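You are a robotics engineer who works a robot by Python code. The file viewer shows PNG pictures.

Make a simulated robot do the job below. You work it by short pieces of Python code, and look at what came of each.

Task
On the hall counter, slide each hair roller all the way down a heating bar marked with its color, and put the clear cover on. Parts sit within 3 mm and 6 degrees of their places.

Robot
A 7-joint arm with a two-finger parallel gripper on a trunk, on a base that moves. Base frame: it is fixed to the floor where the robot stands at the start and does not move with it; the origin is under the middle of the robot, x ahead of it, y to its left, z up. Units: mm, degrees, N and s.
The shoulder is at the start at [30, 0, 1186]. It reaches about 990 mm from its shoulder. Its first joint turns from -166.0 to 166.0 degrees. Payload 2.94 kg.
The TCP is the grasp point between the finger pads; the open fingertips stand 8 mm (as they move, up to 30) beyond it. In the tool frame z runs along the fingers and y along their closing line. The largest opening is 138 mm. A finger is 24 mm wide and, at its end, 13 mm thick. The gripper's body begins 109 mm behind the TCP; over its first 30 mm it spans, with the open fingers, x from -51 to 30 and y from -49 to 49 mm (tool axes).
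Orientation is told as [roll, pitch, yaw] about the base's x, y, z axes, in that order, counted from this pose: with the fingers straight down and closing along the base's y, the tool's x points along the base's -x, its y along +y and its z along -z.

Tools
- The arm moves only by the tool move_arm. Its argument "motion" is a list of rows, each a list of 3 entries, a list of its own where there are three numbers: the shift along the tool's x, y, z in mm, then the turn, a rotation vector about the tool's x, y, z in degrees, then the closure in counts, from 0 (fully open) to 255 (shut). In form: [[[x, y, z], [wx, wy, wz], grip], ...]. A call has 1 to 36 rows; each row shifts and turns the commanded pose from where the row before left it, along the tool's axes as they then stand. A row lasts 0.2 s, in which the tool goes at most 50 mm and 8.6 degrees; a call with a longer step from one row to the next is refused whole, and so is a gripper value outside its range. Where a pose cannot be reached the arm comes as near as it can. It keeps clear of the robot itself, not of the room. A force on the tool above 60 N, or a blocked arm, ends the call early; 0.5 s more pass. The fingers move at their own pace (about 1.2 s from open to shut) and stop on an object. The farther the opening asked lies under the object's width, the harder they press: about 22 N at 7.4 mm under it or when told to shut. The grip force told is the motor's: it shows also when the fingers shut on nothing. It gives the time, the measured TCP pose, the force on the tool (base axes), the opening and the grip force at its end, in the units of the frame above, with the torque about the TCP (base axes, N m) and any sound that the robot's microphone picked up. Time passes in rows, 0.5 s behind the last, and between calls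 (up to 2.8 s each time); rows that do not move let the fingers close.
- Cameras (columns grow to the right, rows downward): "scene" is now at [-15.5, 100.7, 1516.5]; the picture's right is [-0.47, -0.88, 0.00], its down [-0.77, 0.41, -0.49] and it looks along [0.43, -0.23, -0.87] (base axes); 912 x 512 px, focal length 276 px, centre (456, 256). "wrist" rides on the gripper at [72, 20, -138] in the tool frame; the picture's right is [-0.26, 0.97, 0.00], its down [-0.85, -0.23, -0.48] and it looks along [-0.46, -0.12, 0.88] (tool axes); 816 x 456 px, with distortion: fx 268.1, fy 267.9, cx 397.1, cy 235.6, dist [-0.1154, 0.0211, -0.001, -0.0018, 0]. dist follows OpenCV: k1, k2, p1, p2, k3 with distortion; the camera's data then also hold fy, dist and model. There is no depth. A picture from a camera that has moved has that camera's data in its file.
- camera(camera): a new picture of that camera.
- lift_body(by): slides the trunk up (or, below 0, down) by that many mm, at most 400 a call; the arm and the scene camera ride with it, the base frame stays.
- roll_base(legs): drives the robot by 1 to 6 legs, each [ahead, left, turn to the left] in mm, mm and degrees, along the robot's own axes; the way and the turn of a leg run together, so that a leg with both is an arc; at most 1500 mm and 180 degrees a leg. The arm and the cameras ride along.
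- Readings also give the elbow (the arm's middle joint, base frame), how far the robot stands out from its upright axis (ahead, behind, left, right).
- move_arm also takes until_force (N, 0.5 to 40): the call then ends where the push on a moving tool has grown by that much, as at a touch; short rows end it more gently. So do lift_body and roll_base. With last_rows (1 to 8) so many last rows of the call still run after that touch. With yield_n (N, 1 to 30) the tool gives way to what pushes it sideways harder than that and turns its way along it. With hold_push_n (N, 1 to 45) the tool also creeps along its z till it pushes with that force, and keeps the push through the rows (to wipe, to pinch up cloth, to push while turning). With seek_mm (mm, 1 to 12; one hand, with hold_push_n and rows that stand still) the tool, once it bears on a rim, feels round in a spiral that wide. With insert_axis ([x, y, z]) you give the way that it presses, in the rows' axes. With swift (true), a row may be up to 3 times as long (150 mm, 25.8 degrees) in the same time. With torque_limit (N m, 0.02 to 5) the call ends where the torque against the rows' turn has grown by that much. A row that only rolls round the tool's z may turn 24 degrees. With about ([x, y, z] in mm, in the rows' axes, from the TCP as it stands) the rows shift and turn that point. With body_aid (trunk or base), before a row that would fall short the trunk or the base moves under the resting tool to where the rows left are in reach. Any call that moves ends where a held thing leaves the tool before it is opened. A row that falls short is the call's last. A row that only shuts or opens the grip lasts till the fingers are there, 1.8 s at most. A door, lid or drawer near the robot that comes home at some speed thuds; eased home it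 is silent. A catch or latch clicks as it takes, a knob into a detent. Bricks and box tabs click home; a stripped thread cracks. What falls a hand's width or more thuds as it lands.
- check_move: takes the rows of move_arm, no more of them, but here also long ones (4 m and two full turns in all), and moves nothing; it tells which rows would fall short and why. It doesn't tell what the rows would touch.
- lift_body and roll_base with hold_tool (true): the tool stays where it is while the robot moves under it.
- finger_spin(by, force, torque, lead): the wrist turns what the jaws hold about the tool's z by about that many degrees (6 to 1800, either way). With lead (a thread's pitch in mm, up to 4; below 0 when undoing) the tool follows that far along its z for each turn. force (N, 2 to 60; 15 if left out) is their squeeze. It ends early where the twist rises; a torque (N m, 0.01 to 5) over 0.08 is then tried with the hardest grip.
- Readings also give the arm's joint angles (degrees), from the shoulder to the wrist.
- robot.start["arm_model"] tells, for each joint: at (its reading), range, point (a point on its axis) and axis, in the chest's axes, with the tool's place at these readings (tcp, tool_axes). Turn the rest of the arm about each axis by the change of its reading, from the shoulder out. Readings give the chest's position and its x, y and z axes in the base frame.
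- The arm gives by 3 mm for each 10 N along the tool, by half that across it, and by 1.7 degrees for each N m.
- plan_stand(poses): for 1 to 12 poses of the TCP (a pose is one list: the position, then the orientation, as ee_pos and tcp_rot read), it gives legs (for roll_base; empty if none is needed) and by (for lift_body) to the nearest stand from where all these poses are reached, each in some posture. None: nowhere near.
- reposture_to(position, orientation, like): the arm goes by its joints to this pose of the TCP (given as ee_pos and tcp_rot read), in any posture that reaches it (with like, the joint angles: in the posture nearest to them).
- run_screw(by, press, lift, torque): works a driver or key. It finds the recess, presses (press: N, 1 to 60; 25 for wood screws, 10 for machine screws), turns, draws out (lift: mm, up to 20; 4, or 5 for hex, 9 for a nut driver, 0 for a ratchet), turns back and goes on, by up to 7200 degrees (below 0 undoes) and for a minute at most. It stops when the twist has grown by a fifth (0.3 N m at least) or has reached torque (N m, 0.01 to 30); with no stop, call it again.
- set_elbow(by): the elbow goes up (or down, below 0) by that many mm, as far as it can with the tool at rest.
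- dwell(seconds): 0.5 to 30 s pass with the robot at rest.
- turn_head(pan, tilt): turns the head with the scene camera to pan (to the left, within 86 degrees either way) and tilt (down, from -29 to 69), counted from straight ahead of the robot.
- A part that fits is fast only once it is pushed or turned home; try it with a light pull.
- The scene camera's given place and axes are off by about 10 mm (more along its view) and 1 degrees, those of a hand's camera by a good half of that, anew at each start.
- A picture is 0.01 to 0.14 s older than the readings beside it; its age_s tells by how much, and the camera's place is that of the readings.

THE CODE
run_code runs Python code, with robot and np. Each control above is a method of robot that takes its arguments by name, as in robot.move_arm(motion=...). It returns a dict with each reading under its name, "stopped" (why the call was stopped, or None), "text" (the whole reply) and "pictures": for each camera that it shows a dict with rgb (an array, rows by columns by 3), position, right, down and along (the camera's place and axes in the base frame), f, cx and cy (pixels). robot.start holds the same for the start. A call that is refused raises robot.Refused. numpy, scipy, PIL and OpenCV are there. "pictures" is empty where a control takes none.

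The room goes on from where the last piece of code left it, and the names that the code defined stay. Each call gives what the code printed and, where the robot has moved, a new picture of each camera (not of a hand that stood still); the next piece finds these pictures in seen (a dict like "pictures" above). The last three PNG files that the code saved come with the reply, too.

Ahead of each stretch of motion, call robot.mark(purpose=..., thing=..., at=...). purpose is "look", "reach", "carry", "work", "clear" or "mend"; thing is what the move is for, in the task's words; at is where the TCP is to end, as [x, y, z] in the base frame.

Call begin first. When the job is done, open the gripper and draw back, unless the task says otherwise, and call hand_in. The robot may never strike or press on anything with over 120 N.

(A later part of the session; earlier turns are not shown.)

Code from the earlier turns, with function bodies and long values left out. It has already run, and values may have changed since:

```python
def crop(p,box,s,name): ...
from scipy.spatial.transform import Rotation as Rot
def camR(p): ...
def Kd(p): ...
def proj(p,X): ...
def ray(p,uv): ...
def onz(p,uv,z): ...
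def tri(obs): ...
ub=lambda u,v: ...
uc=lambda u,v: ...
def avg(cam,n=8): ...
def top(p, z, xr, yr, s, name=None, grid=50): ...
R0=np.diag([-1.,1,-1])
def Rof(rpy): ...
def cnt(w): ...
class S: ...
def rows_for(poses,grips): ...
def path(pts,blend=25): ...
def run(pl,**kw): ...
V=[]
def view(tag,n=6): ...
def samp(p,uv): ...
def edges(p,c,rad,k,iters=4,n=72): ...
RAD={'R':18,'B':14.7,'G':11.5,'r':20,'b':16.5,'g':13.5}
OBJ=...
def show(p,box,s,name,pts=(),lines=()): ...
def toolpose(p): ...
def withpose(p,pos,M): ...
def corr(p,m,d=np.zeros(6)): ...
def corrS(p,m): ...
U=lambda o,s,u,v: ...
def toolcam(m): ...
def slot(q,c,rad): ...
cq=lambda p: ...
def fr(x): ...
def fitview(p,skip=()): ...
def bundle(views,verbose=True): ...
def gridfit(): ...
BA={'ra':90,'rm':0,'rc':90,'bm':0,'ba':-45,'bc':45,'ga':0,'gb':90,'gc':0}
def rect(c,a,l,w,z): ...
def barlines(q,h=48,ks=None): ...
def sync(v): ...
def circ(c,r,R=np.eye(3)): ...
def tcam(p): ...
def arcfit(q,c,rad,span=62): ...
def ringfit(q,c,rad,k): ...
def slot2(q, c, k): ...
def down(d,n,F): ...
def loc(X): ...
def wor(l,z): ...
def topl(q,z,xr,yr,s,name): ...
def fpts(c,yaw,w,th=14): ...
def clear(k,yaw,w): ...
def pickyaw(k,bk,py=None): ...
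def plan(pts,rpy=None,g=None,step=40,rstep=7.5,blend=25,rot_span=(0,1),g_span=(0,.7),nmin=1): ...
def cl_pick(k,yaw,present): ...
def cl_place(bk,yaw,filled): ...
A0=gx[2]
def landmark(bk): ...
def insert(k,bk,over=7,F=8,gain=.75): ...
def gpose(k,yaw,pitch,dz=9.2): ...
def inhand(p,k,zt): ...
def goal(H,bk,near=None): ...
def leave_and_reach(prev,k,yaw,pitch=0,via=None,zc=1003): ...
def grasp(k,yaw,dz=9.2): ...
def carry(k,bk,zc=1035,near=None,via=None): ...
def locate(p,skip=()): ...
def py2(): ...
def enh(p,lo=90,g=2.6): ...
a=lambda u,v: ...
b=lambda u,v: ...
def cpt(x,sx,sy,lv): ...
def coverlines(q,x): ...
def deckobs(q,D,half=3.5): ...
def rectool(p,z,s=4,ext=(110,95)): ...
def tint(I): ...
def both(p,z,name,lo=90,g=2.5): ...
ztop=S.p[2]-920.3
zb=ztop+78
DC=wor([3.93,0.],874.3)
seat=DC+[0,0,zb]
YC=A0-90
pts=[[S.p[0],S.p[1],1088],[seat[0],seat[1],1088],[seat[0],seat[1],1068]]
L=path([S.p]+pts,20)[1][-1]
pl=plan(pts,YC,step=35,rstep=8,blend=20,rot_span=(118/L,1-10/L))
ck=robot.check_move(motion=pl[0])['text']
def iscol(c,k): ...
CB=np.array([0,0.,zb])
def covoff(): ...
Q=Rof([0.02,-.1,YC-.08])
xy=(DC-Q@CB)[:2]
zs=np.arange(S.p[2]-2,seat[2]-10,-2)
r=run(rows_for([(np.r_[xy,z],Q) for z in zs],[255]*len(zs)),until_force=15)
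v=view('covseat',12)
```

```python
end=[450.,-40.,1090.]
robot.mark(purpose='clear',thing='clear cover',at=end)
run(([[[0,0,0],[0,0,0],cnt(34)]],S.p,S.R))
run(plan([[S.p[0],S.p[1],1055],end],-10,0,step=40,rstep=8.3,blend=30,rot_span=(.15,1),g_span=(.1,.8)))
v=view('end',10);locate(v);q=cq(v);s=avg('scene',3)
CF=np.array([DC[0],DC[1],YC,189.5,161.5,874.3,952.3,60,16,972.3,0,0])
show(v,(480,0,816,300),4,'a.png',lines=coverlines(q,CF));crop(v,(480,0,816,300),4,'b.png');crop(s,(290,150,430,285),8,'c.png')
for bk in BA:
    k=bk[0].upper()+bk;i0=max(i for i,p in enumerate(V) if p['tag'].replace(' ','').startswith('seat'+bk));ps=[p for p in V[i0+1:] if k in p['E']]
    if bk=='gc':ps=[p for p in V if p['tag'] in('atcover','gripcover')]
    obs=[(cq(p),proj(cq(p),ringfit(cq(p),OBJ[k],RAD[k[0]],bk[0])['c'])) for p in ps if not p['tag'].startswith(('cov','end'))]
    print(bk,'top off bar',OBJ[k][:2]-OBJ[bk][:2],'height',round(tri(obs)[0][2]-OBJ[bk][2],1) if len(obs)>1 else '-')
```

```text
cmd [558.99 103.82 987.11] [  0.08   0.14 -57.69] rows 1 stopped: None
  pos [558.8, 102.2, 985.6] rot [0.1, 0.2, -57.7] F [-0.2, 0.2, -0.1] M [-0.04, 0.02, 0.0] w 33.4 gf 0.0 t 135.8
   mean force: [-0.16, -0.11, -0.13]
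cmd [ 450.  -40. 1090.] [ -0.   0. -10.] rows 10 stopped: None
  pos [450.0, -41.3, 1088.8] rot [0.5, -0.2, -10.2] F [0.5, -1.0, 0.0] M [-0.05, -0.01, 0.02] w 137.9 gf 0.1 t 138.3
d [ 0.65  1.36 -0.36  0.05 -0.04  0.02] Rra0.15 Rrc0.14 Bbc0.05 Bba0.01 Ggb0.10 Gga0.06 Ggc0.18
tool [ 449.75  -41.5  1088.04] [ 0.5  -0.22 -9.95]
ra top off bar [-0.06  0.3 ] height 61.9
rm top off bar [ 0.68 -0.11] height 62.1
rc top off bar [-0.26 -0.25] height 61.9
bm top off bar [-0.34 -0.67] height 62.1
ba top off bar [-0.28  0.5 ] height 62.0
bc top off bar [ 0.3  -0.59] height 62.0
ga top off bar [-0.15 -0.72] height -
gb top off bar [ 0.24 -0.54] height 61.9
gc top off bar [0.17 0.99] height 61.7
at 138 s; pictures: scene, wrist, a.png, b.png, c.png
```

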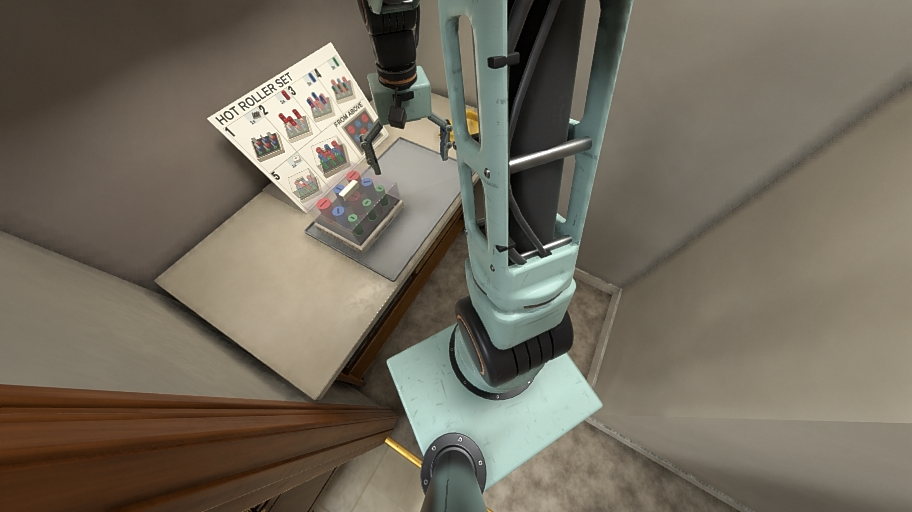

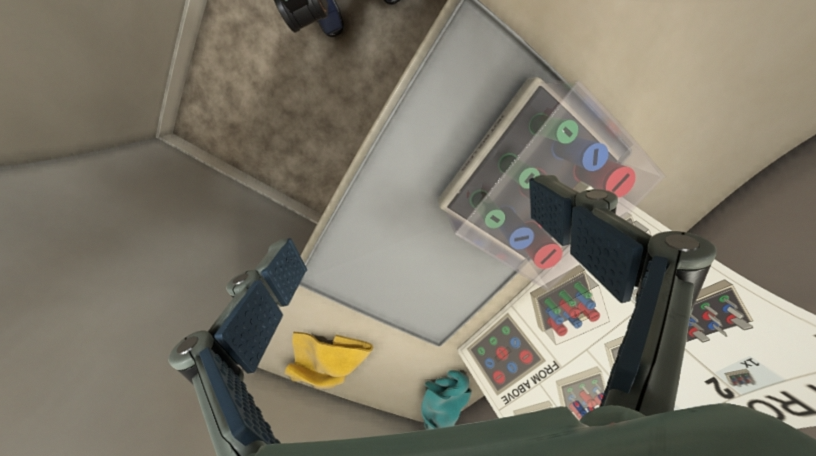

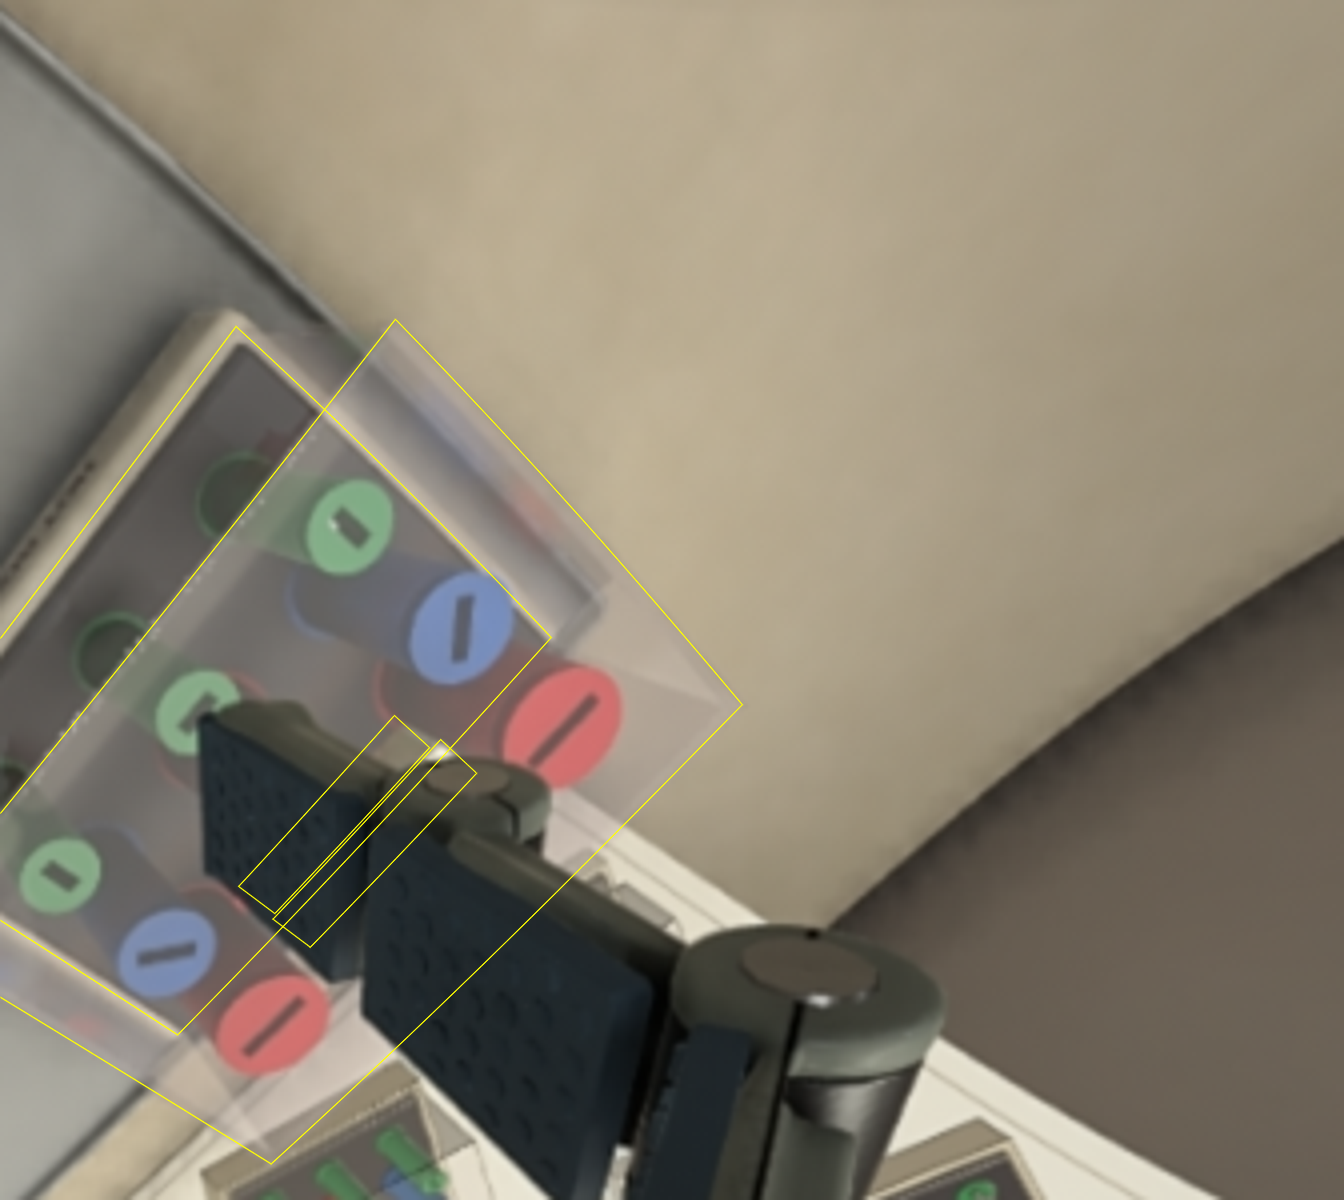

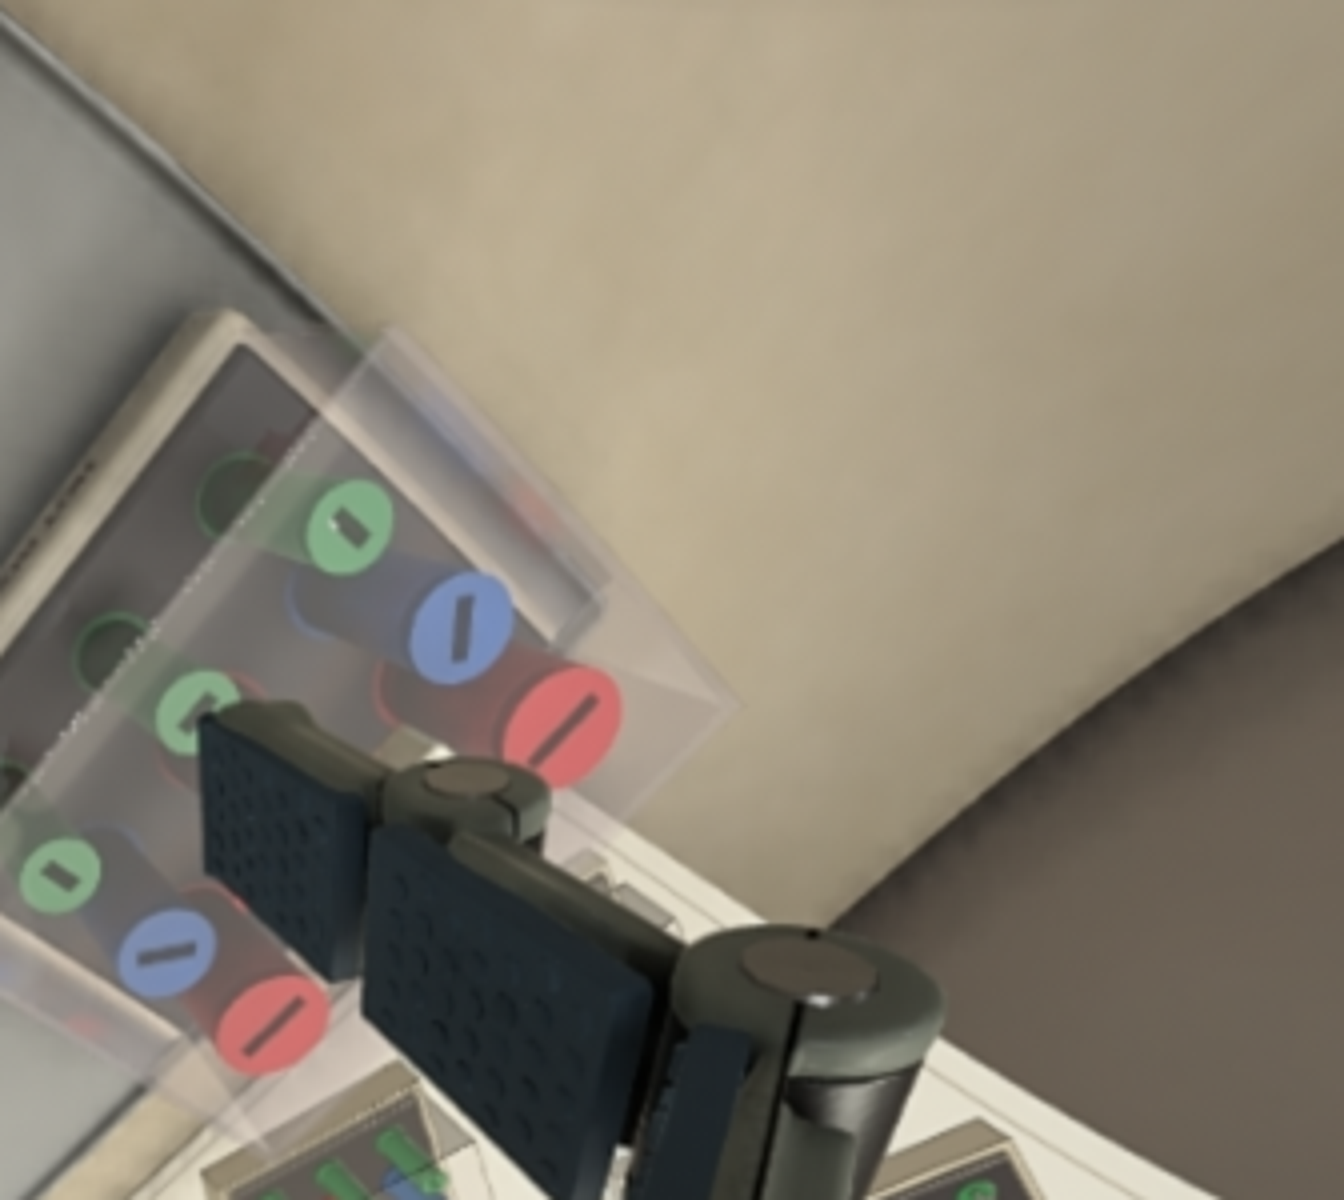

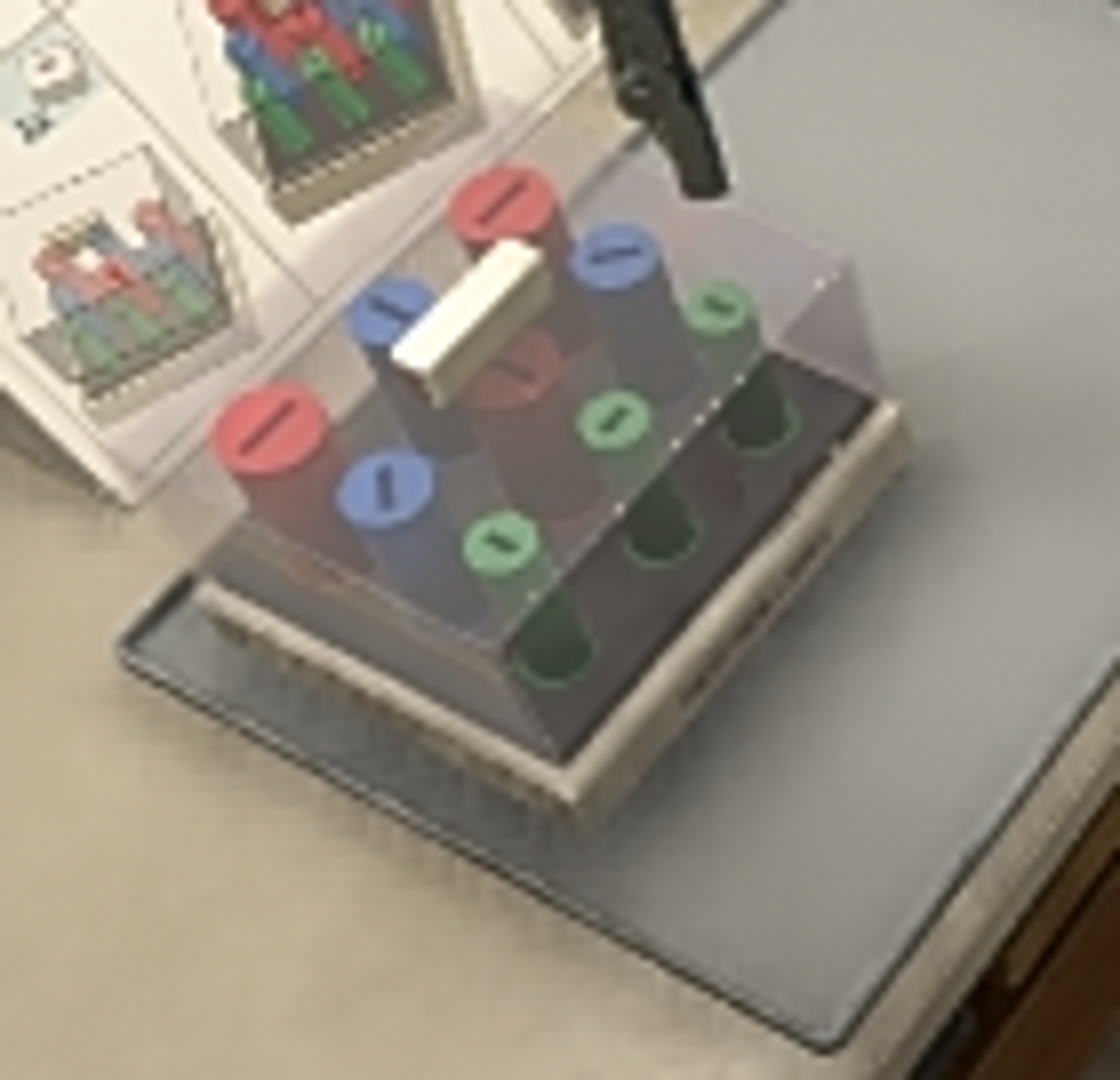

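Request:
hand_in()

```text
Handed in.
```

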